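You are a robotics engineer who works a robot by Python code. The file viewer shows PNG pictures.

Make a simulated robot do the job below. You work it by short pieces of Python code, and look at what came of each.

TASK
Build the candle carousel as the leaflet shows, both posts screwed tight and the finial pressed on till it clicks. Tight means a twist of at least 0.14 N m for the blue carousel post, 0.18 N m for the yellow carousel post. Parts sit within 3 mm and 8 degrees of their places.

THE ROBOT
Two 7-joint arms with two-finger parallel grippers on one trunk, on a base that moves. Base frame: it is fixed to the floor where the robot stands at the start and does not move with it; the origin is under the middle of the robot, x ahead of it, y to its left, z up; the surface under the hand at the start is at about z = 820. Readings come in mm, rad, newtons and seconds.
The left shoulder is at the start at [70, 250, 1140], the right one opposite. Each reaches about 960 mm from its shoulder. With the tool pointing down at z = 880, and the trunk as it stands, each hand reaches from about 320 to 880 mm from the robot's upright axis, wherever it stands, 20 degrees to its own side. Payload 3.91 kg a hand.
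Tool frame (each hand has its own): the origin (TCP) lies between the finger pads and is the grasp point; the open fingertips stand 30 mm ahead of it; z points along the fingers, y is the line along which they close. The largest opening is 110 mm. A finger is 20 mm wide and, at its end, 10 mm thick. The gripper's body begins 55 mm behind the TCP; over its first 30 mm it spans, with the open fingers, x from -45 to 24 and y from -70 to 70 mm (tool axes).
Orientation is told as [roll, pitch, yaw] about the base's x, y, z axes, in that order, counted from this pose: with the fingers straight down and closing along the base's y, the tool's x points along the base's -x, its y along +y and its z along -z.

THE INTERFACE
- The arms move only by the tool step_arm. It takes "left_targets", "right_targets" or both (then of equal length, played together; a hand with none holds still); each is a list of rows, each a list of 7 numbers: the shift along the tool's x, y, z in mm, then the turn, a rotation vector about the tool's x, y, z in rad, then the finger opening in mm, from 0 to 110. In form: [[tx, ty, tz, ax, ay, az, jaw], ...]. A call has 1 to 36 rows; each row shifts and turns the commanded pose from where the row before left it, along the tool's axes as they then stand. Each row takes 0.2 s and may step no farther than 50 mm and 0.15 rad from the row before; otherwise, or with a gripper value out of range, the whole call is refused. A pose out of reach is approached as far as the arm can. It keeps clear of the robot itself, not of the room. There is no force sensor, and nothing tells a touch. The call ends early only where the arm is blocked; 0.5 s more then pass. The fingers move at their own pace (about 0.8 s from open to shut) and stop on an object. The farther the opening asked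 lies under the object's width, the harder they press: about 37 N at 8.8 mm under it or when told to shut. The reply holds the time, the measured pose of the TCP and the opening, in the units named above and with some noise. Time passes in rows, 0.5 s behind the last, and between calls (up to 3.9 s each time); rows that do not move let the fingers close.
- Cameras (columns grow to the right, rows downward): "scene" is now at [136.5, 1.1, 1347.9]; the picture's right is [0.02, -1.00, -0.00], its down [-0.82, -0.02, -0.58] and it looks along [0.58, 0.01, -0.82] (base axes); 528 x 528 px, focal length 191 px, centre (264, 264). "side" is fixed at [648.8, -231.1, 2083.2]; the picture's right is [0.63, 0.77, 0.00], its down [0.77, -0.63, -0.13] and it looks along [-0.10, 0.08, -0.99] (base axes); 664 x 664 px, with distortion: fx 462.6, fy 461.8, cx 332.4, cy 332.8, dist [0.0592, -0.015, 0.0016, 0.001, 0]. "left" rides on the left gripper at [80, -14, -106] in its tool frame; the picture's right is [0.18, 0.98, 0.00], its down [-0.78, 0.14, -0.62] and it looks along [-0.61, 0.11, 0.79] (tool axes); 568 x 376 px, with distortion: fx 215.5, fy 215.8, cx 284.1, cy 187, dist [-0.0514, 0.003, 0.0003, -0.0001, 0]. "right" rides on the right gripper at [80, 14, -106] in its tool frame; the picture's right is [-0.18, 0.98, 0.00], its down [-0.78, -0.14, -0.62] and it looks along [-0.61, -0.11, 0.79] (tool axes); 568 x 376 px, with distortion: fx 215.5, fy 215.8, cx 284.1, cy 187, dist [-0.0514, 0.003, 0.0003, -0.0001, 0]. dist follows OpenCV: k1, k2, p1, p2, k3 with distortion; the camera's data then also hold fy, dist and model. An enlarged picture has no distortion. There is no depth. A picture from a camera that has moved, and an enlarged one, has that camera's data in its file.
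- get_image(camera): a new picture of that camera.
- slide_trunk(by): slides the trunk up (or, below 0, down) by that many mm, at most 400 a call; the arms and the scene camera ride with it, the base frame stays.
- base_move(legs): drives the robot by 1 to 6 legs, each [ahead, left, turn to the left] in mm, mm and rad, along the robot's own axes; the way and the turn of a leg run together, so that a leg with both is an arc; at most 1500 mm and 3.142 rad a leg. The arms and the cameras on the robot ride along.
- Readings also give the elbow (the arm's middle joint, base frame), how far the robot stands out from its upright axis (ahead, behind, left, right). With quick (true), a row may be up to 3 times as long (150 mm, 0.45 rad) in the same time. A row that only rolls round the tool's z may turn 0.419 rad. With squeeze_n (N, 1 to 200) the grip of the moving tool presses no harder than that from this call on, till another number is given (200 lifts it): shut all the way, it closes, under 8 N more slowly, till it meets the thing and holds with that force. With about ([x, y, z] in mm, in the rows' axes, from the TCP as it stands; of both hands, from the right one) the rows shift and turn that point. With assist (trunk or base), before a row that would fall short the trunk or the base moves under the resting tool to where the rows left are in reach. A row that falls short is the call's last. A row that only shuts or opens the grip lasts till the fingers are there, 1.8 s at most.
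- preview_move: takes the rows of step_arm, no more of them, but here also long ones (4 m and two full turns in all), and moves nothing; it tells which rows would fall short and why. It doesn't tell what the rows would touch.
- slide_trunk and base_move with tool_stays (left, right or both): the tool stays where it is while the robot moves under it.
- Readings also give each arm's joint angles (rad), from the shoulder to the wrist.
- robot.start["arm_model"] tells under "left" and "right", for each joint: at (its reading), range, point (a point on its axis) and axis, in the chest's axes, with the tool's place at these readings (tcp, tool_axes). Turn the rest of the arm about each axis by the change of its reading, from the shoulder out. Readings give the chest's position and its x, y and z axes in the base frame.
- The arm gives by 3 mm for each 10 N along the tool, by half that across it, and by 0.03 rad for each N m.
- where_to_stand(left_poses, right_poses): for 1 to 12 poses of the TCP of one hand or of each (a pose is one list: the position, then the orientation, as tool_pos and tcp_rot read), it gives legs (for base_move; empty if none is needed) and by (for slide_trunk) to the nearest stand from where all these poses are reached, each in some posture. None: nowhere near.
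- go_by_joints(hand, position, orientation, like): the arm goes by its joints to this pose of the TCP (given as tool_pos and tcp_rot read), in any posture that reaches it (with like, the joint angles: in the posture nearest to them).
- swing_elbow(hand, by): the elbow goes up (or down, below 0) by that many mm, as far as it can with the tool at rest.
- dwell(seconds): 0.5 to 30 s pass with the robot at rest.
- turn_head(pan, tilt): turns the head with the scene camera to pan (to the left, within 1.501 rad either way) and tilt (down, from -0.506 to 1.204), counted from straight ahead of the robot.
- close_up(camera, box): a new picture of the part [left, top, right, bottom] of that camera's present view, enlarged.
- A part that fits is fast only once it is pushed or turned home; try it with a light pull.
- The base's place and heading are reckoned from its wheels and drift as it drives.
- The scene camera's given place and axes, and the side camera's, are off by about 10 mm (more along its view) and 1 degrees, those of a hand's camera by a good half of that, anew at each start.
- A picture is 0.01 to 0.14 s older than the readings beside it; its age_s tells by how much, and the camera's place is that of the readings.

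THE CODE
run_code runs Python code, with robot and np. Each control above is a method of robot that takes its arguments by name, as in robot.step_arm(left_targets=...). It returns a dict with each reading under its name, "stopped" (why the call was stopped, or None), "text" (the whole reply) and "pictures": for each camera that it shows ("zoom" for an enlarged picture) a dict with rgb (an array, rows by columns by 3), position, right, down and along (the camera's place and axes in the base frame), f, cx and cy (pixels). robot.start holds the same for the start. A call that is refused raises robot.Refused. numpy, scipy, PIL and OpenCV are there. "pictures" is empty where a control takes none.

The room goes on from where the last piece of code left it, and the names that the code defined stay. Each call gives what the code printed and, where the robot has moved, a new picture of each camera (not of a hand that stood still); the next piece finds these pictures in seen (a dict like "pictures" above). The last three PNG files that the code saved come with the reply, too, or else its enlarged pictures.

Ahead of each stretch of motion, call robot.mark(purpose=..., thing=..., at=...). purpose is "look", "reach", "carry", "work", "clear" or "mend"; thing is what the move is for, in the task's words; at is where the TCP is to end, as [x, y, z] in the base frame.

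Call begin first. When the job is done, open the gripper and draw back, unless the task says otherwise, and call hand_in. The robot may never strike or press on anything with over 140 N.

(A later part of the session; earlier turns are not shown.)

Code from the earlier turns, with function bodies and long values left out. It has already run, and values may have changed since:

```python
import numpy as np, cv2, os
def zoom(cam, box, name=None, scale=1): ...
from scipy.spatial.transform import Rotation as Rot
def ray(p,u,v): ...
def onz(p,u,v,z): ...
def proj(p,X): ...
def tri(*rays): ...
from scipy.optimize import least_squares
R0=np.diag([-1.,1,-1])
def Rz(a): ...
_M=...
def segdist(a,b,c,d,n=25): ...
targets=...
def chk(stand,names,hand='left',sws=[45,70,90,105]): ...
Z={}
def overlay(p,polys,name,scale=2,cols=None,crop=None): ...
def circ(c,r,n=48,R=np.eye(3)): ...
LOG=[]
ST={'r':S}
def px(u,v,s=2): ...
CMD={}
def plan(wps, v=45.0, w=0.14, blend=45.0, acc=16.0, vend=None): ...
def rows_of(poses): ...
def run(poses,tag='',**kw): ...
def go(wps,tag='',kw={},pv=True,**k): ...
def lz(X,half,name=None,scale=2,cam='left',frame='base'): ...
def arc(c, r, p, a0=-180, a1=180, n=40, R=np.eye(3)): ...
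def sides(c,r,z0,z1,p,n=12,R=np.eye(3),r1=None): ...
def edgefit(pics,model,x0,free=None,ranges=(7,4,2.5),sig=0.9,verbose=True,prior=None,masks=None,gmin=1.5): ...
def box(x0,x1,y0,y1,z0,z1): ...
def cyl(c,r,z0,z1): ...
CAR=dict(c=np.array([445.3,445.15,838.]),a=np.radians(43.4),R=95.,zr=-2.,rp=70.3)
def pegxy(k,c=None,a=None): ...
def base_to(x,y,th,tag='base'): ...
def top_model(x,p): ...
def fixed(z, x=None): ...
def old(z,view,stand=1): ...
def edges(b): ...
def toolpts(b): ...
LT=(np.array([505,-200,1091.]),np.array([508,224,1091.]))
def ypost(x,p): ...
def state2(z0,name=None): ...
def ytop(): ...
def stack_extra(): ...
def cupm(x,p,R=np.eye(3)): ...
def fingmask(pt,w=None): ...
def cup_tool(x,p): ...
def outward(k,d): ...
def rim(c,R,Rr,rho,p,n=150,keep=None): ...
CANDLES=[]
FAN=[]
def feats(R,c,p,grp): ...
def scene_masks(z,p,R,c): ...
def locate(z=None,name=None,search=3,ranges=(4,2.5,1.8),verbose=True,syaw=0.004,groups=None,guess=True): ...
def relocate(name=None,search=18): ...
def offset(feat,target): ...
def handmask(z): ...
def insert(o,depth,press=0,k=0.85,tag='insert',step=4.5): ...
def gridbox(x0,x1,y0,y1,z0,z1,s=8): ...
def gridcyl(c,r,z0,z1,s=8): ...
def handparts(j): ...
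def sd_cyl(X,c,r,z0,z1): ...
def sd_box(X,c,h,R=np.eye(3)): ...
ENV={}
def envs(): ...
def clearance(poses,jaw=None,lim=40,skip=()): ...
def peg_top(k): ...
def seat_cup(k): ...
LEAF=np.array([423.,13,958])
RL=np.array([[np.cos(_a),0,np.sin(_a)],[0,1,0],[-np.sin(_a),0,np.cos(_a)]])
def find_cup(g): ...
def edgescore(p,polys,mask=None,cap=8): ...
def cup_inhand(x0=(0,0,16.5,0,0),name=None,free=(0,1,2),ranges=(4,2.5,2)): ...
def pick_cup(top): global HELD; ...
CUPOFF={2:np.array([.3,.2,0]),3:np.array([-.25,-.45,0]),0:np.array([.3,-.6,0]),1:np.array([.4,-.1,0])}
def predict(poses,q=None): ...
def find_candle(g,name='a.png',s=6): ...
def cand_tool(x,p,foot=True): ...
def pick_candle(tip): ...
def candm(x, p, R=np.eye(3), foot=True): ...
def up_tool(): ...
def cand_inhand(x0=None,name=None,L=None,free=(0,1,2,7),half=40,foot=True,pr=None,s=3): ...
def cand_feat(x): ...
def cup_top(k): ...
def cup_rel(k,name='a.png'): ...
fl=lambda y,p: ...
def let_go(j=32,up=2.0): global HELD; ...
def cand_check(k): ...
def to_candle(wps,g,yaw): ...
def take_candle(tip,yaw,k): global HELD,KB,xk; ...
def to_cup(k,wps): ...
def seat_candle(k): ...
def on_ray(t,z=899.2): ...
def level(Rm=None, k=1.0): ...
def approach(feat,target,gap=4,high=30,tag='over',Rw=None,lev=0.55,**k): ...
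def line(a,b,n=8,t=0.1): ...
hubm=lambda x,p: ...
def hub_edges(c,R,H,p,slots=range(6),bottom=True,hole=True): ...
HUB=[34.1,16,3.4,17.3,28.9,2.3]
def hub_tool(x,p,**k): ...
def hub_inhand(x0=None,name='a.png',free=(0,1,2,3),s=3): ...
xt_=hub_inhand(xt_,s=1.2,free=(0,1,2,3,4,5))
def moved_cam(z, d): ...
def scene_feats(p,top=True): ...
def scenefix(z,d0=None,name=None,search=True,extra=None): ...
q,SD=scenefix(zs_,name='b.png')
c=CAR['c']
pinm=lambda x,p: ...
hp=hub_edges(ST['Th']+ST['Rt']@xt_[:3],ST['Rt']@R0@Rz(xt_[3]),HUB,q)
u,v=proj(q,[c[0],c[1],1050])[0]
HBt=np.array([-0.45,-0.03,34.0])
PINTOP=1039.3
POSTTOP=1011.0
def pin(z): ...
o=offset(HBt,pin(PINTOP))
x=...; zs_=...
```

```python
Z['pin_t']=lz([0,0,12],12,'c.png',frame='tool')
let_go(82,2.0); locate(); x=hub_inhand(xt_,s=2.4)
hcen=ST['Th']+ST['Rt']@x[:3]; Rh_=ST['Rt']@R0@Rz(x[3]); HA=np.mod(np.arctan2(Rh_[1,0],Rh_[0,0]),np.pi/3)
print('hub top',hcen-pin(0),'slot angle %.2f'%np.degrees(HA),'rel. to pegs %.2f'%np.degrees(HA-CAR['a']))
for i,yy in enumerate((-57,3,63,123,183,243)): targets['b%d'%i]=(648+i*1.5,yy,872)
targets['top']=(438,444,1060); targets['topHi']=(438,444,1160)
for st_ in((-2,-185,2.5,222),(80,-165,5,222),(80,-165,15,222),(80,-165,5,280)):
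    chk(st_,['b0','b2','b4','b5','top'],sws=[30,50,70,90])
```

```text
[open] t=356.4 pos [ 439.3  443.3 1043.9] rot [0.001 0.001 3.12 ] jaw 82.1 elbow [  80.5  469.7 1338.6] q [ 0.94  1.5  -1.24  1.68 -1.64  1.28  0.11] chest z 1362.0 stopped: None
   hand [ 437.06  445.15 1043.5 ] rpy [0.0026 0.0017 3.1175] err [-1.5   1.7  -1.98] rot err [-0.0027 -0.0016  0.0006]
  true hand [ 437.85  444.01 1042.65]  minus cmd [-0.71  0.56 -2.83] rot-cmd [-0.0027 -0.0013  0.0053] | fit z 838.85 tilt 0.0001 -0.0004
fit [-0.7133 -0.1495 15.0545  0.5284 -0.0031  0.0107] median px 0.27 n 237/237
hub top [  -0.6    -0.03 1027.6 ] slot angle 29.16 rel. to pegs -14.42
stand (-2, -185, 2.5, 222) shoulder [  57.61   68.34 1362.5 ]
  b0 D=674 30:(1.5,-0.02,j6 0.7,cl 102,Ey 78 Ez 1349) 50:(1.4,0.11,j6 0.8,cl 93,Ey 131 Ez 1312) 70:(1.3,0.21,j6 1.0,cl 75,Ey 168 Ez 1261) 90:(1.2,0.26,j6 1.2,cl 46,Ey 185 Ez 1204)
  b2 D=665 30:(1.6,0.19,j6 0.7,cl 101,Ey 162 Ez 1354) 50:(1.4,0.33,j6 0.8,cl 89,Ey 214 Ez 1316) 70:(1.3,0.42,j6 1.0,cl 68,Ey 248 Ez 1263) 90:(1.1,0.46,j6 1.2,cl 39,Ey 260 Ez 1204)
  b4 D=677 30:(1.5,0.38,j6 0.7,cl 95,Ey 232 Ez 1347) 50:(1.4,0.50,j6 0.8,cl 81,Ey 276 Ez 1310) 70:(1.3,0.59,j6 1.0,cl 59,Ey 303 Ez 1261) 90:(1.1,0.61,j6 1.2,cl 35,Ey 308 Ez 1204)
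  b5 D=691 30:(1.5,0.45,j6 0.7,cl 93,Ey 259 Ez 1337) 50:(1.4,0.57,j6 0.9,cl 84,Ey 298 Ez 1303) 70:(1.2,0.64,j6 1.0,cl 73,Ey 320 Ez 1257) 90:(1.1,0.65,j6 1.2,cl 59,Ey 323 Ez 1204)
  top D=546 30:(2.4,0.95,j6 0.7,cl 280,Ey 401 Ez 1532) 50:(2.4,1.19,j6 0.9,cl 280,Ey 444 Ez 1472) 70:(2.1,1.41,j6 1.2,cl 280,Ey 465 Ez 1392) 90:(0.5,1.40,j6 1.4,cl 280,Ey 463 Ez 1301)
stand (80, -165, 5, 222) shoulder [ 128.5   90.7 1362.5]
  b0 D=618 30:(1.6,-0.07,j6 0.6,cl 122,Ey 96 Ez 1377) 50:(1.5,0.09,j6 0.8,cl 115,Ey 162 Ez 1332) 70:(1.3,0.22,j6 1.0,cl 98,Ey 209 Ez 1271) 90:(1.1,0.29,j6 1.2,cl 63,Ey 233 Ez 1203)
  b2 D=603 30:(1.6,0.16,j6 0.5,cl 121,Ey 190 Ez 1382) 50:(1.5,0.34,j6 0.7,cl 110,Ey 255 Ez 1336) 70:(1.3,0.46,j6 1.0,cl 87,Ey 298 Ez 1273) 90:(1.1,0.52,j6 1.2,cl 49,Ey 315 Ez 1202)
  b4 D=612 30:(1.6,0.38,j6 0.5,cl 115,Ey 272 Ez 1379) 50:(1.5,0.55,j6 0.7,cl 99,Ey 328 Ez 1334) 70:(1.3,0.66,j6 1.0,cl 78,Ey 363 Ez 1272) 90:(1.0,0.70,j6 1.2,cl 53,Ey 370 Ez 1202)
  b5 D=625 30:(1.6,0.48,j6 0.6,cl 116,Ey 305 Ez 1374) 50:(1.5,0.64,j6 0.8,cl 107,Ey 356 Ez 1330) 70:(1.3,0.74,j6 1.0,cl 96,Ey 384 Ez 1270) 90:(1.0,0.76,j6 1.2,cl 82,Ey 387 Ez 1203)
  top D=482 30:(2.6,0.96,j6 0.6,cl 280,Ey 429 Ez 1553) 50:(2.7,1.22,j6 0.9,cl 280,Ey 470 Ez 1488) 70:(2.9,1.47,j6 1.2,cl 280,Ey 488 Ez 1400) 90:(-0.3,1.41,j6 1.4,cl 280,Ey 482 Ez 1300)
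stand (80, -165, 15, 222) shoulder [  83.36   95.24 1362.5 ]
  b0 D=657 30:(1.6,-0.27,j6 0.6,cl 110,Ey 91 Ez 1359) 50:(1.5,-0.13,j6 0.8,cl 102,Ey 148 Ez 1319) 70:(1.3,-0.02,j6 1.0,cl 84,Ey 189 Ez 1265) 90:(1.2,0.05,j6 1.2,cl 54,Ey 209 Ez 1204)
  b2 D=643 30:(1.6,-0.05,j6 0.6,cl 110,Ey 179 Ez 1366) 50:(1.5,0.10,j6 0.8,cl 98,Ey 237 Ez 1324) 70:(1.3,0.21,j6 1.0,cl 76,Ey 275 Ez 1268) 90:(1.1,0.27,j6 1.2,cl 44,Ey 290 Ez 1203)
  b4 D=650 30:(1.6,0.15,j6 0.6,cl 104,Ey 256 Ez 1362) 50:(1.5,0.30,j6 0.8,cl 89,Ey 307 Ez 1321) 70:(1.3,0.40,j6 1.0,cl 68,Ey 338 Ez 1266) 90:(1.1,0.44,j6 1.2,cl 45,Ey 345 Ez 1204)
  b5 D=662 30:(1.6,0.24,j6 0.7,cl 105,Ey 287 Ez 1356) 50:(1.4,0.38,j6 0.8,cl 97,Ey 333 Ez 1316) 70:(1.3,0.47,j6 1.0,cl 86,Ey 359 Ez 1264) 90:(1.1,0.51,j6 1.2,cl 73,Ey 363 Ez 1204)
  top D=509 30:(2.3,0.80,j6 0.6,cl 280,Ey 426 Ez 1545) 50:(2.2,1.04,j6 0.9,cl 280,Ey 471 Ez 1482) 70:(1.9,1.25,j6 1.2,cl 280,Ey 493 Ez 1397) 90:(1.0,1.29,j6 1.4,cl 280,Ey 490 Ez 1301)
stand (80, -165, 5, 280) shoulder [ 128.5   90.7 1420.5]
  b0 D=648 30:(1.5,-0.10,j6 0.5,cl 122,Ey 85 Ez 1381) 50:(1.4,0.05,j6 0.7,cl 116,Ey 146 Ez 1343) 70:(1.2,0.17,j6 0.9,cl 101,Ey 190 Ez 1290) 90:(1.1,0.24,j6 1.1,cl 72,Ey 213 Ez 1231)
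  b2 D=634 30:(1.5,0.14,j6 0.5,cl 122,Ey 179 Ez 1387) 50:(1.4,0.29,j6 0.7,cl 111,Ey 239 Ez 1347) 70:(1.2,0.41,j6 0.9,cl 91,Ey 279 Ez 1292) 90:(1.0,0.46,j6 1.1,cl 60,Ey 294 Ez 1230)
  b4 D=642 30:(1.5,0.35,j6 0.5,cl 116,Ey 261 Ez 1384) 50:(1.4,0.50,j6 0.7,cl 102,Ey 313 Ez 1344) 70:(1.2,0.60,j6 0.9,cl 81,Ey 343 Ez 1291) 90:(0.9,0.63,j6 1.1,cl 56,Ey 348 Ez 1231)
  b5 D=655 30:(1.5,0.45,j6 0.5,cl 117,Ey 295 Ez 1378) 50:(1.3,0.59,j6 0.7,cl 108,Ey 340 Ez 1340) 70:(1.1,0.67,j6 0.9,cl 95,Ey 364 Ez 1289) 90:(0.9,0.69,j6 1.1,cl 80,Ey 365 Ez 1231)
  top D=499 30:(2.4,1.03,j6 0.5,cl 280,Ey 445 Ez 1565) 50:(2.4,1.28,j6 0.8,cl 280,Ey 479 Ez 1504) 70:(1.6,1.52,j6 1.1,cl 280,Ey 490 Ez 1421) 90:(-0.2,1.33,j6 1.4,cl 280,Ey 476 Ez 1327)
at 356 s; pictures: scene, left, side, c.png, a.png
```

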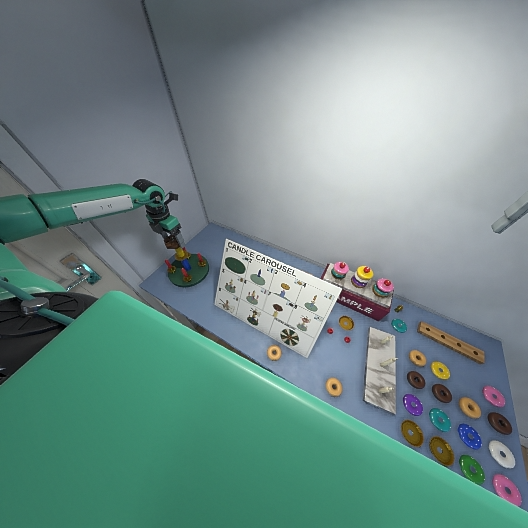

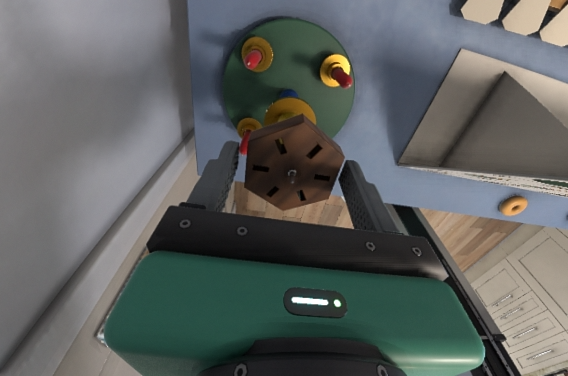

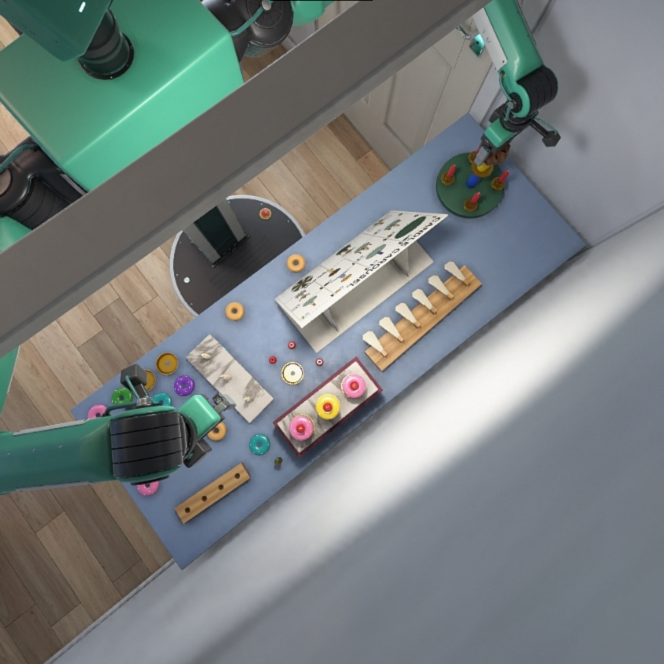

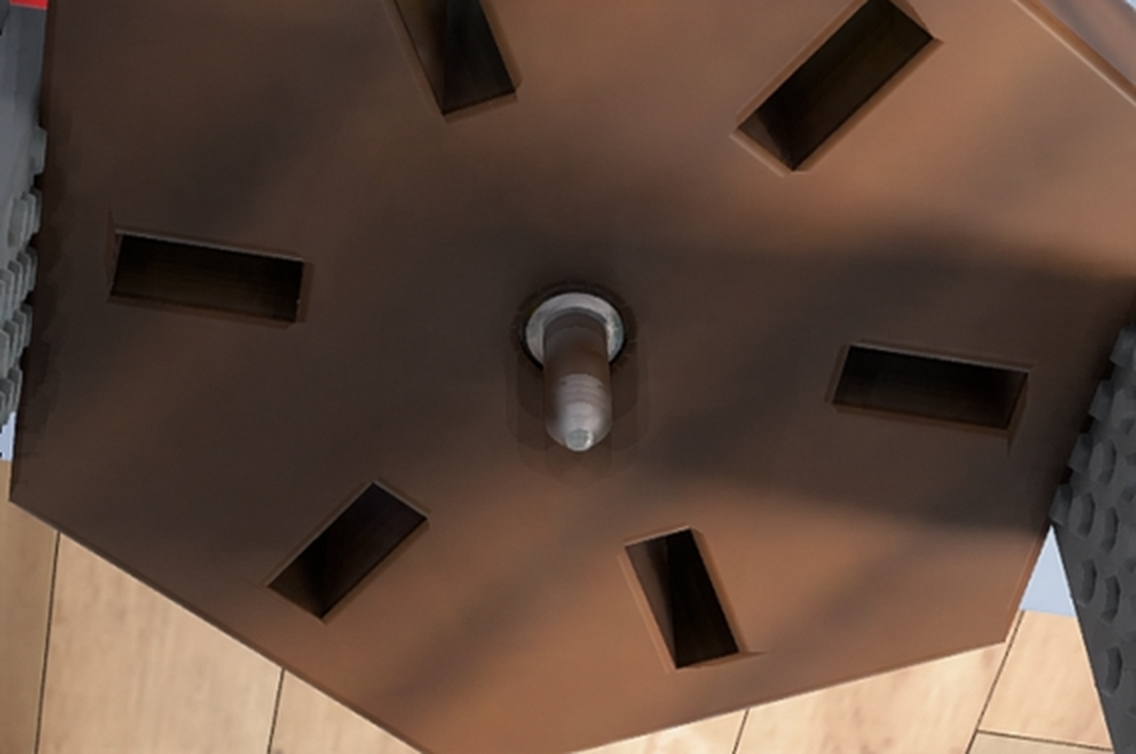

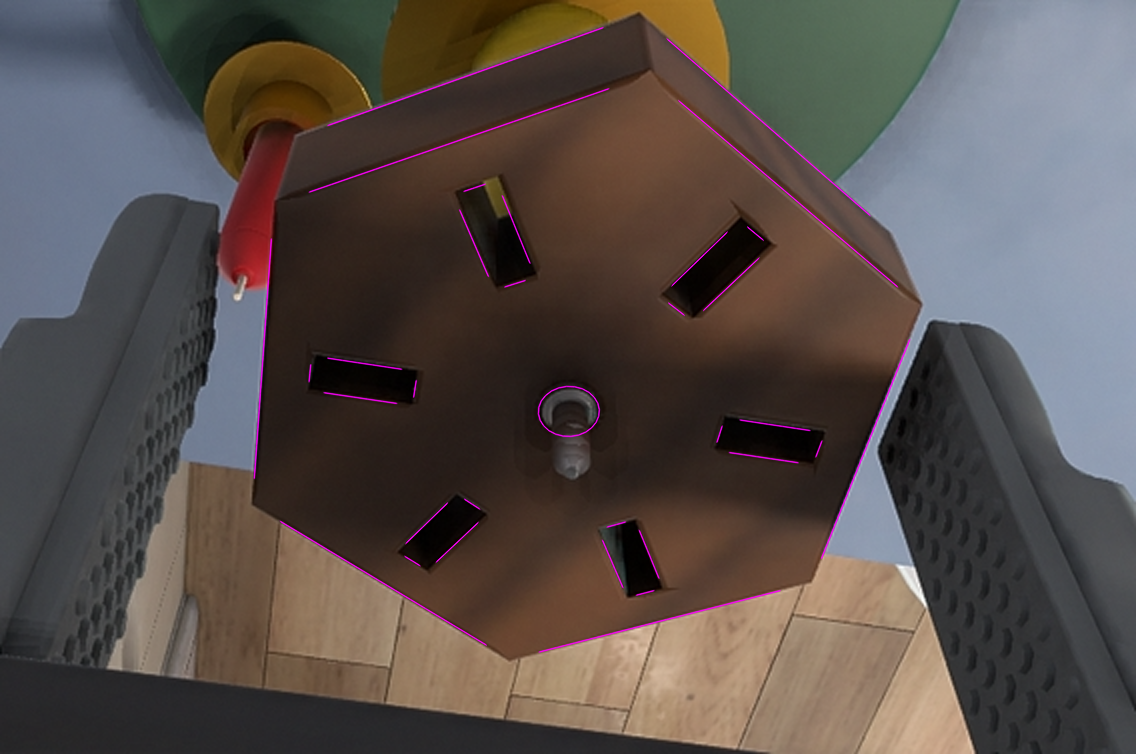

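```python
def sw_of(r):
    C=np.array(r['chest position']); A=np.array(r['chest axes']).T; Sh=C+A@_M['left']['p'][1]; E=np.array(r['left_elbow']); W=np.array(r['left_tool_pos'])+[0,0,190]
    u=(W-Sh)/np.linalg.norm(W-Sh); upv=np.array([0,0,1.])-u*u[2]; upv/=np.linalg.norm(upv); out=-np.cross(u,upv)
    return np.degrees(np.arctan2((E-Sh)@out,(E-Sh)@upv)),segdist(E,W,*LT)
for i,(tag,r) in enumerate(LOG[:22]):
    print(i,tag,r['left_tool_pos'],'yaw %.2f'%r['left_tcp_rot'][2],'E',r['left_elbow'],'q',np.round(r['left_joint angles'],2),r['robot x, y, heading'],r['chest position'][2],'sw %.0f cl %.0f'%sw_of(r))
print([j['range'] for j in robot.start['arm_model']['left']['joints']] if 'joints' in robot.start['arm_model']['left'] else robot.start['arm_model']['left'])
```

```text
0 trunk [480.2, 145.8, 1362.9] yaw 0.00 E [397.2, 478.6, 1405.5] q [ 1.68  0.65 -1.16  1.97 -1.29  1.97 -1.74] [0.4, 1.5, 0.003] 1359.9 sw 102 cl 400
1 base [547.1, 20.1, 1363.2] yaw 0.08 E [439.9, 341.0, 1406.3] q [ 1.69  0.65 -1.16  1.97 -1.28  1.97 -1.74] [81.7, -166.6, 0.077] 1361.3 sw 103 cl 343
2 head [547.5, 19.0, 1363.2] yaw 0.08 E [437.7, 343.5, 1405.7] q [ 1.69  0.65 -1.16  1.97 -1.28  1.97 -1.74] [81.6, -166.4, 0.077] 1361.3 sw 103 cl 344
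3 above blue [707.2, 60.5, 1111.3] yaw -0.02 E [448.6, 330.9, 1335.2] q [ 1.5   0.62 -1.61  1.57 -1.63  1.49 -2.28] [81.6, -166.4, 0.077] 1359.2 sw 89 cl 235
4 hover blue [725.5, 53.5, 949.6] yaw -0.02 E [461.8, 295.7, 1257.9] q [ 1.28  0.5  -1.68  1.34 -1.77  1.27 -2.37] [81.6, -166.4, 0.077] 1359.2 sw 86 cl 133
5 grasp blue [725.1, 53.1, 889.9] yaw -0.02 E [457.8, 273.2, 1223.6] q [ 1.2   0.45 -1.7   1.23 -1.8   1.18 -2.41] [81.6, -166.4, 0.077] 1359.2 sw 87 cl 93
6 carry blue [546.1, 410.6, 1010.3] yaw 1.70 E [201.4, 482.7, 1325.2] q [ 1.22  1.35 -1.57  1.68 -1.68  1.23 -1.18] [81.6, -166.4, 0.077] 1362.8 sw 79 cl 220
7 hover stud [446.5, 444.5, 972.0] yaw -2.88 E [123.4, 489.7, 1348.4] q [ 1.03  1.55 -1.56  1.8  -1.72  1.05  0.47] [81.6, -166.4, 0.077] 1362.8 sw 70 cl 240
8 onto stud [447.8, 444.7, 917.3] yaw -2.88 E [146.8, 486.8, 1329.8] q [ 0.96  1.47 -1.6   1.71 -1.75  0.95  0.48] [81.6, -166.4, 0.077] 1363.1 sw 65 cl 229
9 screw 1 [445.2, 443.9, 913.5] yaw 0.10 E [151.6, 489.3, 1325.8] q [ 0.97  1.46 -1.62  1.71 -1.75  0.94 -2.82] [81.5, -166.4, 0.077] 1363.6 sw 65 cl 229
10 rewind [447.0, 443.0, 914.3] yaw -0.48 E [150.3, 488.8, 1325.8] q [ 0.9   1.46 -1.54  1.7  -1.75  0.94  2.88] [81.6, -166.4, 0.077] 1363.8 sw 65 cl 228
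11 screw 2a [446.8, 443.8, 914.1] yaw -2.48 E [147.9, 490.1, 1326.2] q [ 0.96  1.46 -1.61  1.7  -1.74  0.94  0.87] [81.6, -166.4, 0.077] 1362.6 sw 65 cl 229
12 screw 2b [447.1, 444.4, 912.1] yaw 0.10 E [147.9, 490.1, 1326.2] q [ 0.97  1.46 -1.63  1.7  -1.75  0.92 -2.82] [81.6, -166.4, 0.077] 1362.1 sw 65 cl 229
13 screw 3 [446.6, 441.8, 911.3] yaw 0.10 E [149.8, 487.8, 1327.3] q [ 0.95  1.46 -1.61  1.7  -1.75  0.94 -2.82] [81.5, -166.4, 0.077] 1362.0 sw 65 cl 227
14 regrip [447.1, 441.5, 911.1] yaw -2.08 E [149.8, 487.8, 1327.3] q [ 0.9   1.46 -1.56  1.7  -1.75  0.93  1.28] [81.6, -166.4, 0.077] 1364.5 sw 65 cl 226
15 screw 4a [446.1, 444.8, 911.5] yaw 1.80 E [154.3, 489.2, 1324.4] q [ 0.91  1.45 -1.57  1.69 -1.76  0.93 -1.12] [81.6, -166.3, 0.077] 1366.9 sw 65 cl 230
16 screw 4b [446.7, 444.2, 909.1] yaw 0.10 E [150.7, 488.5, 1327.6] q [ 0.87  1.45 -1.53  1.69 -1.76  0.93 -2.82] [81.6, -166.4, 0.077] 1366.9 sw 65 cl 229
17 regrip [445.0, 444.5, 909.9] yaw -0.48 E [149.1, 486.0, 1322.4] q [ 0.8   1.45 -1.46  1.69 -1.76  0.94  2.88] [81.5, -166.4, 0.077] 1367.2 sw 66 cl 229
18 screw 5a [447.8, 443.7, 910.0] yaw 3.10 E [147.9, 488.7, 1319.7] q [ 0.76  1.45 -1.41  1.69 -1.77  0.94  0.18] [81.6, -166.4, 0.077] 1367.1 sw 67 cl 228
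19 screw 5b [445.9, 443.2, 908.8] yaw 1.60 E [150.0, 487.6, 1324.0] q [ 0.84  1.45 -1.5   1.69 -1.75  0.93 -1.33] [81.6, -166.4, 0.077] 1366.4 sw 65 cl 228
20 screw 5c [445.4, 443.2, 908.6] yaw 0.10 E [150.5, 489.9, 1320.3] q [ 0.82  1.45 -1.47  1.69 -1.76  0.94 -2.82] [81.6, -166.3, 0.077] 1366.1 sw 66 cl 228
21 regrip [446.9, 443.6, 908.3] yaw -2.08 E [150.5, 489.9, 1320.3] q [ 0.83  1.45 -1.48  1.69 -1.76  0.94  1.28] [81.6, -166.4, 0.077] 1364.9 sw 66 cl 228
{'at': [1.68913, 0.65066, -1.16204, 1.96786, -1.28247, 1.96908, -1.74585], 'range': [[-1.15192, 2.96706], [-0.40143, 2.56563], [-2.56563, 2.56563], [0.03491, 2.51327], [-2.86234, 2.86234], [-2.00713, 2.00713], [-3.00197, 3.00197]], 'point': [[65.6, 174.9, 0.5], [65.6, 250.5, 0.5], [160.3, 323.2, 12.1], [391.5, 478.2, 48.5], [428.7, 376.3, 99.9], [468.6, 148.0, 197.8], [469.0, 147.9, 142.8]], 'axis': [[0.0, -1.0, 0.0004], [-0.122, 0.0004, 0.9925], [-0.7897, -0.6058, -0.0968], [0.3509, -0.3166, -0.8813], [-0.1586, 0.9074, -0.3892], [0.9846, 0.1749, 0.0066], [-0.0068, 0.0003, 1.0]], 'slides': [False, False, False, False, False, False, False], 'tcp': [469.9, 147.9, 7.8], 'tool_axes': [[-1.0, -0.0008, -0.0068], [-0.0008, 1.0, -0.0004], [0.0068, -0.0003, -1.0]]}
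at 356 s; pictures: none, as the robot has not moved
```

```python
def to_present(p,c,a):
    Rm=Rz(CAR['a']-np.radians(a)); q=dict(p); q['position']=CAR['c']+Rm@(p['position']-np.array([*c,838]))
    for k in('right','down','along'): q[k]=Rm@p[k]
    return q
BV=[to_present(Z['bl_a'],(440.77,446.96),43.64),to_present(Z['bl_b'],(440.77,446.96),43.64),to_present(Z['bl_c'],(442.0,446.66),43.33),to_present(Z['bl_d'],(437.75,444.16),43.58)]
obs={'A':[(550,382),(640,486),(447,377),(434,517)],'B':[(577,444),(669,553),(481,421),(343,456)],'C':[(166,436),(156,512),(129,481),(773,453)],'D':[(146,491),(128,567),(122,525),(755,389)],
'E':[(199,594),(187,685),(181,600),(598,254)],'F':[(261,619),(263,717),(240,608),(494,221)],
'b+o':[(521,346),(590,431),(424,349),None],'b+i':[(614,310),(713,399),(492,307),None],'t+i':[(674,377),(813,498),(555,349),(333,558)],'t-i':[(685,413),(815,536),(571,379),(263,492)],'t-o':[(583,447),(679,563),(491,423),(331,453)],'t+o':[(574,413),(672,527),(476,394),(395,520)]}
BP={}
for k,o_ in obs.items():
    X,e=tri(*[ray(p,*px(*uv)) for p,uv in zip(BV,o_) if uv]); BP[k]=X; print(k,X,np.round(e,1))
```

```text
A [636.57 243.86 848.93] [0.3 0.2 0.8 1. ]
B [635.6  232.98 854.88] [0.3 0.3 0.9 1. ]
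C [578.74 255.72 835.28] [0.2 0.3 0.7 0.4]
D [570.92 247.4  838.42] [0.2 0.3 0.9 0.8]
E [569.5  226.93 850.39] [0.4 0.2 0.8 0.8]
F [577.13 219.57 855.53] [0.1 0.3 1.  0.9]
b+o [639.17 239.7  836.03] [0.5 0.5 0.9]
b+i [652.89 242.96 839.1 ] [0.1 0.2 0.2]
t+i [651.11 244.07 857.96] [0.2 0.4 0.9 0.9]
t-i [651.25 232.94 857.85] [0.3 0.4 0.6 0.6]
t-o [636.11 232.23 855.95] [0.2 0.4 1.2 1.1]
t+o [636.24 243.08 856.09] [0.3 0.8 1.5 1.1]
at 356 s; pictures: none, as the robot has not moved
```

```python
print('table back edge',onz(BV[2],*px(1122,0),819.5),onz(BV[2],*px(1136,55),819.5),onz(BV[3],*px(0,580),819.5),onz(BV[3],*px(185,745),819.5))
print('wall foot lines',onz(BV[3],*px(0,605),819.5),onz(BV[3],*px(0,628),819.5))
# blade frame: origin mid of the root's underside, x outward along the vane, z up
def BR(yaw,pitch,roll=0): return Rz(yaw)@Rot.from_rotvec([0,pitch,0]).as_matrix()@Rot.from_rotvec([roll,0,0]).as_matrix()
def blade_pts(S):
    # S: root half length, half width, height, vane centre height, vane tilt, thickness, u0, half w0, u1, half w1, u2, half w2
    a,b,h,hc,be,t,u0,w0,u1,w1,u2,w2=S; e=np.array([0,np.cos(be),np.sin(be)]); n=np.array([0,-np.sin(be),np.cos(be)])
    V=lambda u,w,s=1:np.array([u,0,hc])+w*e+s*t/2*n
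    d={'A':V(u0,-w0),'B':V(u0,w0),'C':V(u1,-w1),'D':V(u2,-w2),'E':V(u2,w2),'F':V(u1,w1)}
    d.update({k+'_':V(u,w,-1) for k,u,w in(('A',u0,-w0),('B',u0,w0),('C',u1,-w1),('D',u2,-w2),('E',u2,w2),('F',u1,w1))})
    for zn,zz in(('b',0),('t',h)):
        for yn,yy in(('+',-b),('-',b)):
            for xn,xx in(('o',a),('i',-a)): d[zn+yn+xn]=np.array([xx,yy,zz])
    return d
def res(y):
    P=blade_pts([*y[5:10],2.0,y[5],*y[10:15]]); R=BR(y[3],y[4]); out=[]
    for k,o_ in obs.items():
        for i,(p,uv) in enumerate(zip(BV,o_)):
            if uv: out+=list((proj(p,y[:3]+R@P[k]+y[15+3*i:18+3*i])[0]-px(*uv))*(0.3 if k in('b+o','t+o') else 1))
    return np.r_[out,y[15:]/0.4]
y0=np.r_[644,238,838,np.pi,0.08,8,5.5,18,13,0.52,6,66,21,74,12,np.zeros(12)]
s=least_squares(res,y0,loss='soft_l1'); y=s.x; print(np.round(y,3),np.abs(s.fun).mean()); print('yaw %.2f pitch %.2f'%tuple(np.degrees(y[3:5])))
BS=[*y[5:10],2.0,y[5],*y[10:15]]
def blade_wire(c,R,S):
    P=blade_pts(S); L=lambda *ks:c+np.array([P[k] for k in ks])@R.T
    return [L(*'ACDEFBA'),L('t+o','t+i','t-i','t-o','t+o'),L('b+o','b+i','b-i','b-o','b+o')]+[L('b'+k,'t'+k) for k in('+o','+i','-i','-o')]
for i,n in((1,'a.png'),(3,'b.png')): overlay(BV[i],blade_wire(y[:3]+y[15+3*i:18+3*i],BR(y[3],y[4]),BS),n)
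```

```text
table back edge [769.04 198.63 819.5 ] [769.01 181.62 819.5 ] [765.04 215.07 819.5 ] [767.29 250.58 819.5 ]
wall foot lines [771.02 218.08 819.5 ] [776.64 220.9  819.5 ]
[645.4  238.29 838.76   3.16   0.11   7.69   5.52  18.48  13.19   0.51   6.09  66.33  20.69  74.1   11.86   0.14  -0.02   0.03  -0.24  -0.01  -0.01   0.5
  -0.21   0.59  -0.31   0.25  -0.75] 0.5577157565436429
yaw 180.99 pitch 6.31
at 356 s; pictures: a.png, b.png
```

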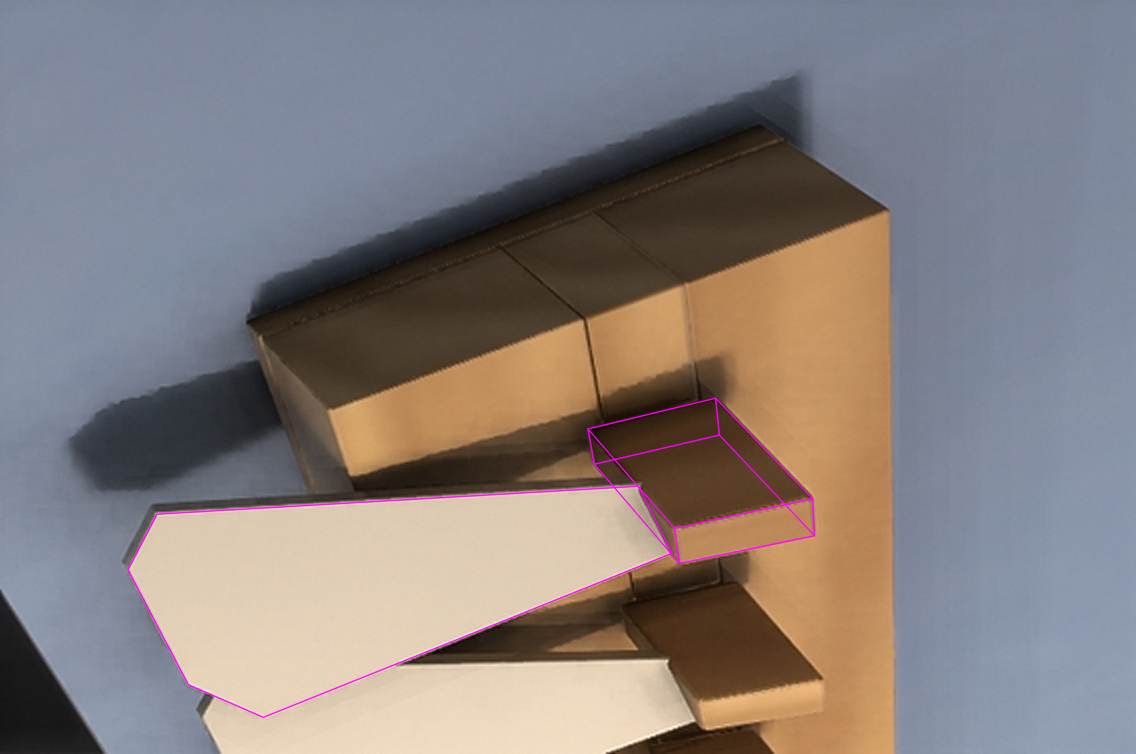

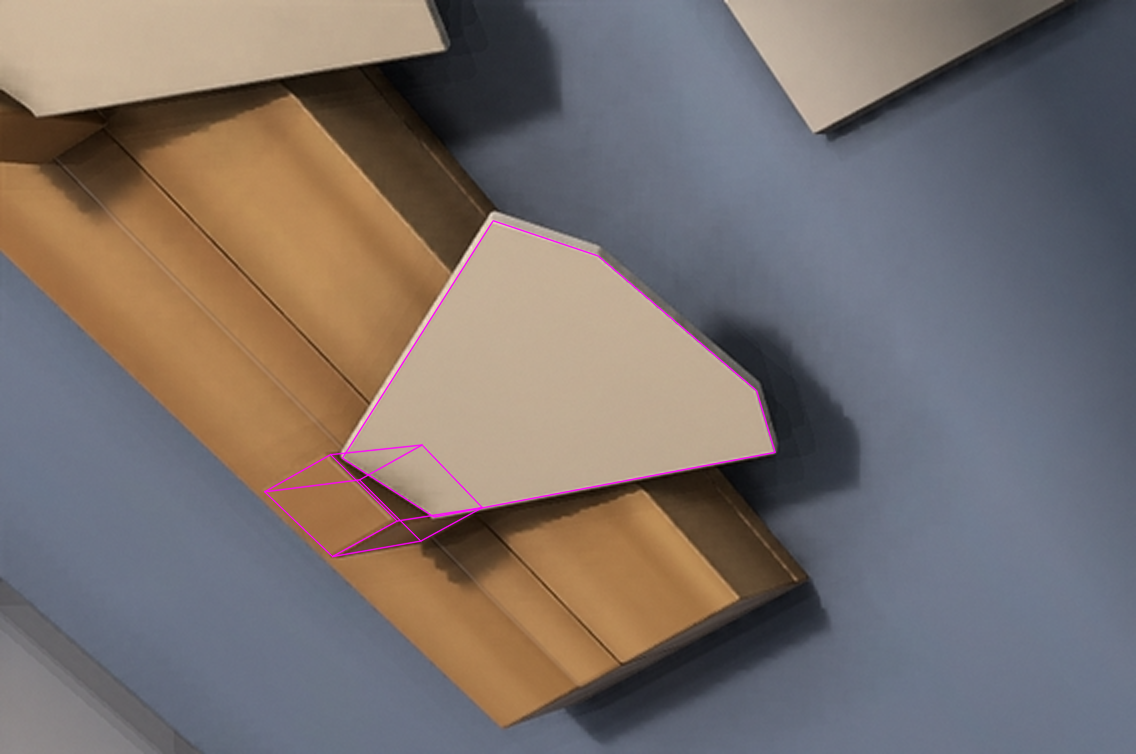

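```python
HUBZ=1027.6
FAN[:]=[cyl(CAR['c'],39.5,1011,1028)]
BLADES=[]   # slot angles filled
def blade_solid(c,R,S=None):
    P=blade_pts(BS if S is None else S)
    return [c+np.array([P[k] for k in P if k[0] in 'bt'])@R.T,c+np.array([P[k] for k in P if k[0] in 'ABCDEF'])@R.T]
def sd_fan(X):
    c=CAR['c']; d=sd_cyl(X,c,39.5,1011,HUBZ)
    for k in BLADES:
        a=HA+k*np.pi/3; R=Rz(a); o=np.r_[c[:2],HUBZ]+R@[23,0,0]
        d=np.minimum(d,sd_box(X,o+[0,0,9.5],np.array([7.8,5.5,9.5]),R))
        Rv=R@Rot.from_rotvec([0.52,0,0]).as_matrix()
        for u0,u1,w in((7.7,22,9.7),(22,40,14.2),(40,74,20.7)): d=np.minimum(d,sd_box(X,o+R@[(u0+u1)/2,0,12.5],np.array([(u1-u0)/2,w,2]),Rv))
    return d
ENV['fan']=sd_fan; ENV['wallB']=lambda X:770-X[:,0]
B5=np.array([645.4,238.3,838.8]); BYAW=np.radians(181); BPIT=np.radians(6.3)
def hand_for(Rb,c,uc=-3,zt=6): return c+Rb@[uc,0,zt+30],Rb@R0
THING='blade'
w1=[(CMD['P']+[0,0,60],None,None),(CMD['P']+[25,-50,115],None,24)]
poses=plan(w1); clearance(poses); q=predict(poses)
print(robot.preview_move(left_targets=rows_of(poses))['text'][:200])
```

```text
clearance (6 rows): fing-fan 1@0; fing-post 27@0
predict: end q [ 1.11  1.45 -1.1   1.77 -1.62  1.6   0.24] err 0.0 elbow [ 100.97  469.46 1341.13] arm centreline to {'leaflet': 271, 'wallL': 153, 'wallB': 307, 'post': 208, 'sample': 620, 'fan': 221} q7 range 0.11 0.24
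every row is in reach
at 356 s; pictures: scene, side
```

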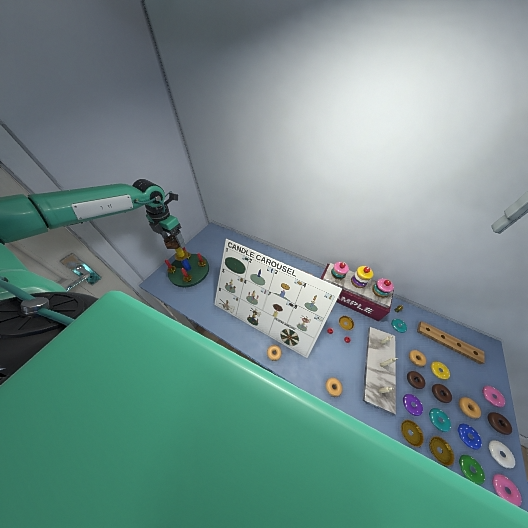

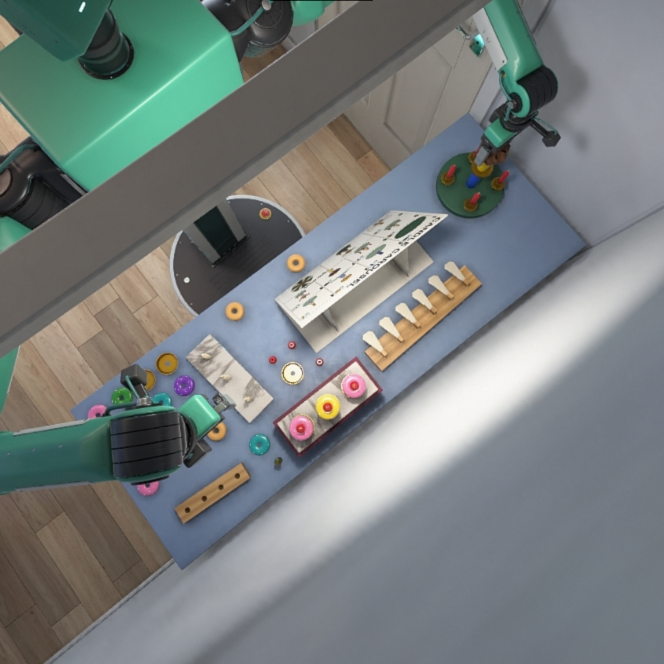

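```python
STAND_B=(80,-165,np.radians(5))
w1=[(CMD['P']+[0,0,62],None,None),((500,315,1150),np.radians(178),24)]
poses=plan(w1); clearance(poses)
robot.mark(purpose='reach',thing='blade',at=[645.,238.,875.])
go(w1,'lift'); base_to(*STAND_B)
old=(CAR['c'].copy(),CAR['a']); relocate('b.png')
```

```text
clearance (7 rows): fing-fan 1@0; fing-post 28@0
[lift] t=358.5 pos [ 500.   315.  1149.3] rot [ 0.004 -0.003  3.11 ] jaw 24.4 elbow [ 152.6  455.  1324.6] q [ 1.19  1.31 -1.17  1.83 -1.66  1.62  0.42] chest z 1363.2 stopped: None
   hand [ 498.96  316.1  1149.55] rpy [ 0.004  -0.0012  3.1101] err [-1.04  1.1  -0.45] rot err [-0.004   0.0013  0.0034]
[base] t=360.3 pos [ 563.3  357.8 1149.8] rot [ 0.003  0.001 -3.128] jaw 24.4 elbow [ 211.6  484.9 1326.9] q [ 1.19  1.31 -1.17  1.83 -1.66  1.62  0.42] chest z 1362.8 stopped: None
   robot [88.5, -155.6, 0.088]
   cmd carried [ 567.8   366.49 1150.  ] -3.1315 measured [ 562.75  359.83 1150.62] [ 0.0056 -0.0005 -3.1282]
carousel now [438.87 446.18 838.  ] moved [1.12 2.02 0.  ] angle 43.38
  true hand [ 562.74  359.88 1149.06]  minus cmd [-0.01  0.05 -0.94] rot-cmd [-0.0022  0.0005  0.0004] | fit z 839.27 tilt -0.0034 -0.0001
at 360 s; pictures: scene, right, left, side, b.png
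```

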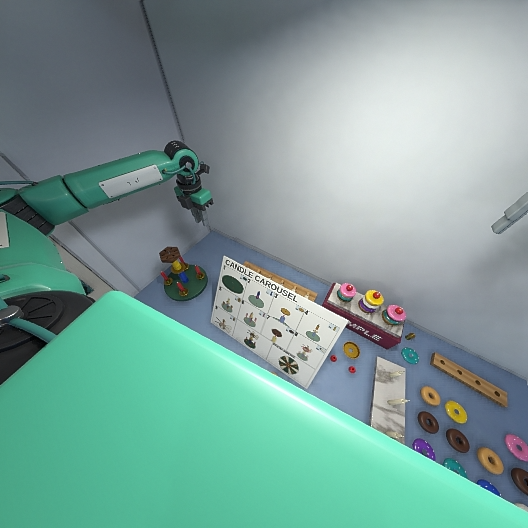

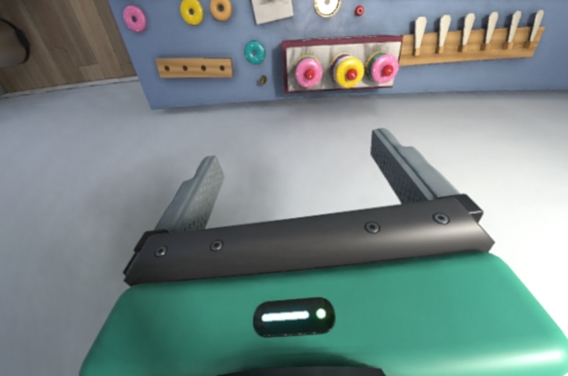

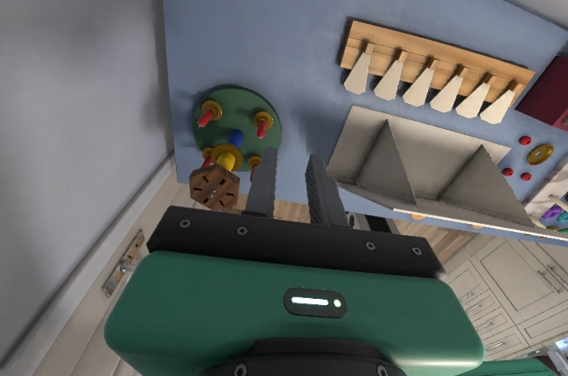

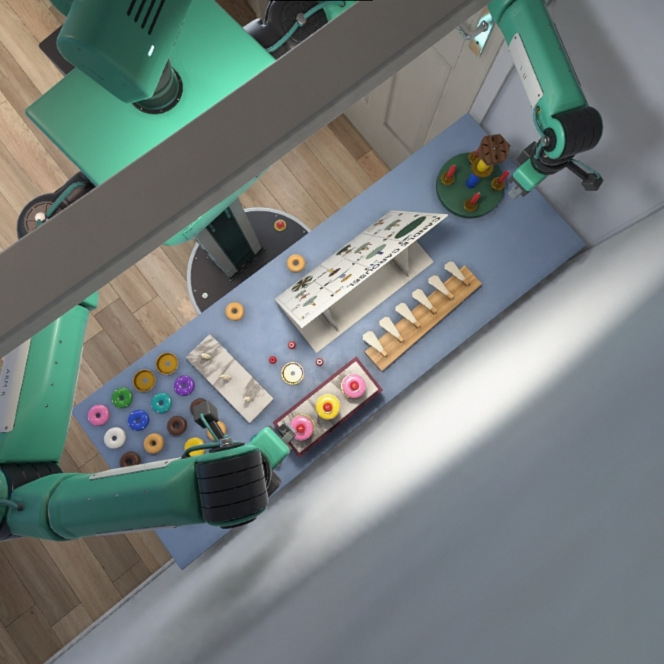

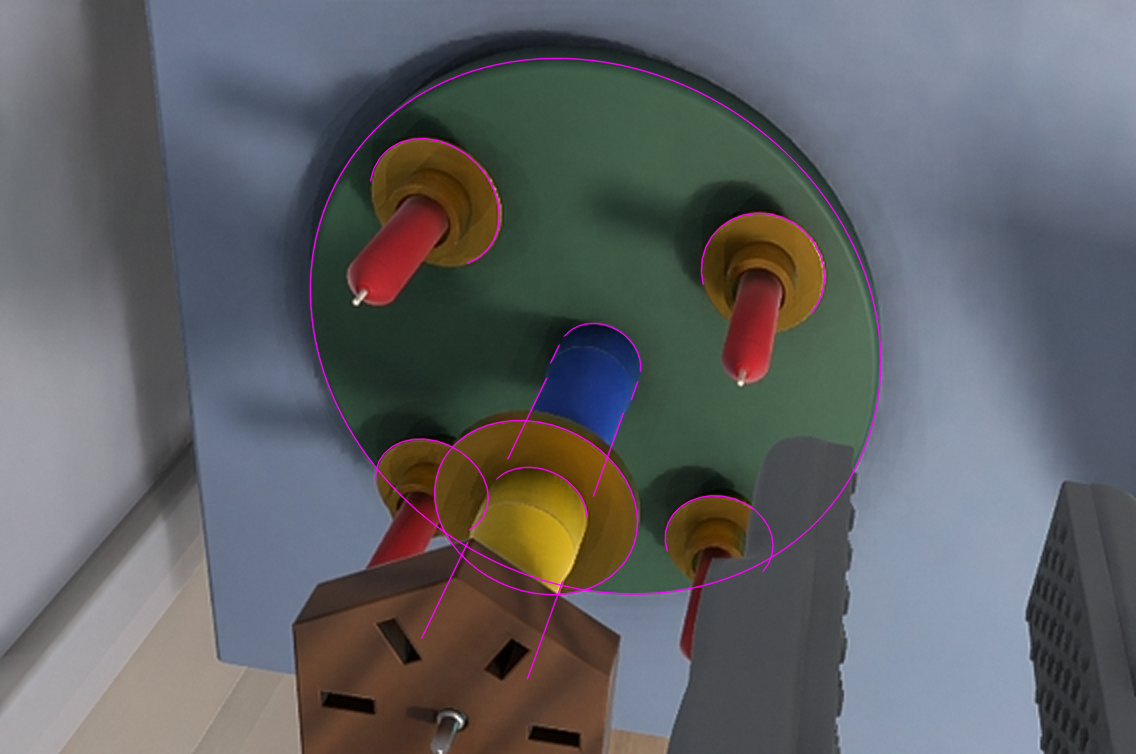

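```python
from scipy.spatial import ConvexHull
dy_=CAR['a']-old[1]; HA+=dy_; B5=CAR['c']+Rz(dy_)@(B5-old[0]); BYAW+=dy_
def occluded(X,cam,solid,grow=-0.15):
    eq=ConvexHull(solid).equations; n,d=eq[:,:3],eq[:,3]-grow
    a=X@n.T+d; b=(cam-X)@n.T   # a+t*b<=0 inside
    with np.errstate(divide='ignore',invalid='ignore'): t=-a/b
    lo=np.where(b<0,t,-np.inf).max(1); hi=np.where(b>0,t,np.inf).min(1); par=((np.abs(b)<1e-12)&(a>0)).any(1)
    return (np.maximum(lo,0)<np.minimum(hi,1))&~par
TAB=None
def blade_segs(S,tab=None):
    P=blade_pts(S); E=[]
    for a,b in zip('ACDEF','CDEFB'): E+=[(P[a],P[b]),(P[a+'_'],P[b+'_'])]
    r=['+o','+i','-i','-o']
    for i in range(4): E+=[(P['t'+r[i]],P['t'+r[(i+1)%4]]),(P['b'+r[i]],P['b'+r[(i+1)%4]]),(P['b'+r[i]],P['t'+r[i]])]
    sol=[np.array([P[k] for k in P if k[0] in 'bt']),np.array([P[k] for k in P if k[0] in 'ABCDEF'])]
    if tab is not None:
        a,b,L=tab[:3]; q=[(a,-b),(-a,-b),(-a,b),(a,b)]
        for i in range(4): E+=[(np.r_[q[i],0.],np.r_[q[i],-L]),(np.r_[q[i],-L],np.r_[q[(i+1)%4],-L])]
        sol.append(box(-a,a,-b,b,-L,0))
    return E,sol
def seg_pts(E,step=1.6,ns=None):
    ns=[max(4,int(np.linalg.norm(b-a)/step)) for a,b in E] if ns is None else ns
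    return [a+(b-a)*((np.arange(n)+.5)/n)[:,None] for (a,b),n in zip(E,ns)],ns
def visible_runs(polys,cam,own,others,grow=0.8):
    X=np.concatenate(polys); hid=np.zeros(len(X),bool)
    for s in own: hid|=occluded(X,cam,s)
    for s in others: hid|=occluded(X,cam,s,grow)
    out=[]; i0=0
    for k,P in enumerate(polys):
        v=np.flatnonzero(~hid[i0:i0+len(P)]); i0+=len(P)
        for r in np.split(v,np.flatnonzero(np.diff(v)>1)+1):
            if len(r)>=2: out.append((k,r))
    return out
def hand_solids(T=np.zeros(3),R=np.eye(3),w=None):
    w=ST['r']['left_grip_width']/2 if w is None else w
    return [T+s@R.T for s in(box(-10,10,w,w+10,-60,30),box(-10,10,-w-10,-w,-60,30),box(-10,10,w,w+17,-60,4),box(-10,10,-w-17,-w,-60,4),box(-25,24,-72,72,-85,-55))]
def blade_fit(pics,x0,free,others=lambda p:[],ranges=(6,4,2.5),prior=None,tab=None,name=None,search=0,R1=np.eye(3),gmin=1.2,verbose=True,step=1.6):
    # x: place (3), yaw, pitch, roll, 12 shape numbers, tab (3)
    x0=np.array(x0,float); pose=lambda x:(np.array(x[:3]),R1@BR(*x[3:6])); geo=lambda x:blade_segs(x[6:18],x[18:21] if tab else None)
    ns=seg_pts(geo(x0)[0],step)[1]
    def allp(x):
        c,R=pose(x); return [c+P@R.T for P in seg_pts(geo(x)[0],ns=ns)[0]]
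    def vis(x):
        c,R=pose(x)
        for p in pics: p['runs']=visible_runs(allp(x),p['position'],[c+s@R.T for s in geo(x)[1]],others(p))
    def mod(x,p):
        A=allp(x); return [A[k][r] for k,r in p['runs']]
    vis(x0)
    if search:
        M=mod(x0,pics[0]); g=np.arange(-search,search+.01,.5)
        b=max((edgescore(pics[0],[P+[a,c,0] for P in M]),a,c) for a in g for c in g); x0[:2]+=b[1:]; vis(x0)
    x=edgefit(pics,mod,x0,free=free,ranges=ranges[:-1],prior=prior,gmin=gmin,verbose=False); vis(x)
    x=edgefit(pics,mod,x,free=free,ranges=ranges[-1:]*2,prior=prior,gmin=gmin,verbose=False)
    if verbose: print('blade',x[:3],'yaw %.2f pitch %.2f roll %.2f'%tuple(np.degrees(x[3:6])),np.round(x[6:],2) if max(free)>5 else '')
    if name: overlay(pics[0],mod(x,pics[0]),name)
    return x
zr=zoom('left',[335,10,535,142],'a.png',2); pr_=fixed(zr); Z['rack_all']=pr_
RACK=[]
for i in range(6):
    g=B5+(5-i)*60*np.array([-np.sin(BYAW),np.cos(BYAW),0])
    x0=np.r_[g,BYAW,BPIT,0,BS]
    x=blade_fit([pr_],x0,(0,1,3),search=4,ranges=(4,3,2)); RACK.append(x)
overlay(pr_,[P for x in RACK for P in blade_wire(x[:3],BR(*x[3:6]),BS)],'a.png')
pf=fixed(ST['p']); overlay(pf,[np.array([LEAF+RL@[s*5,yy,157] for yy in np.linspace(-215,215,12)]) for s in(-1,1)]+[np.array([LEAF+RL@[0,215,t] for t in np.linspace(-157,157,12)])],'b.png')
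```

```text
blade [651.22 -59.41 838.8 ] yaw 181.37 pitch 6.30 roll 0.00 
blade [650.1    0.51 838.8 ] yaw 181.20 pitch 6.30 roll 0.00 
blade [649.04  60.56 838.8 ] yaw 181.24 pitch 6.30 roll 0.00 
blade [647.94 120.54 838.8 ] yaw 181.31 pitch 6.30 roll 0.00 
blade [646.82 180.5  838.8 ] yaw 181.15 pitch 6.30 roll 0.00 
blade [645.55 240.43 838.8 ] yaw 181.23 pitch 6.30 roll 0.00
at 360 s; pictures: a.png, b.png
```

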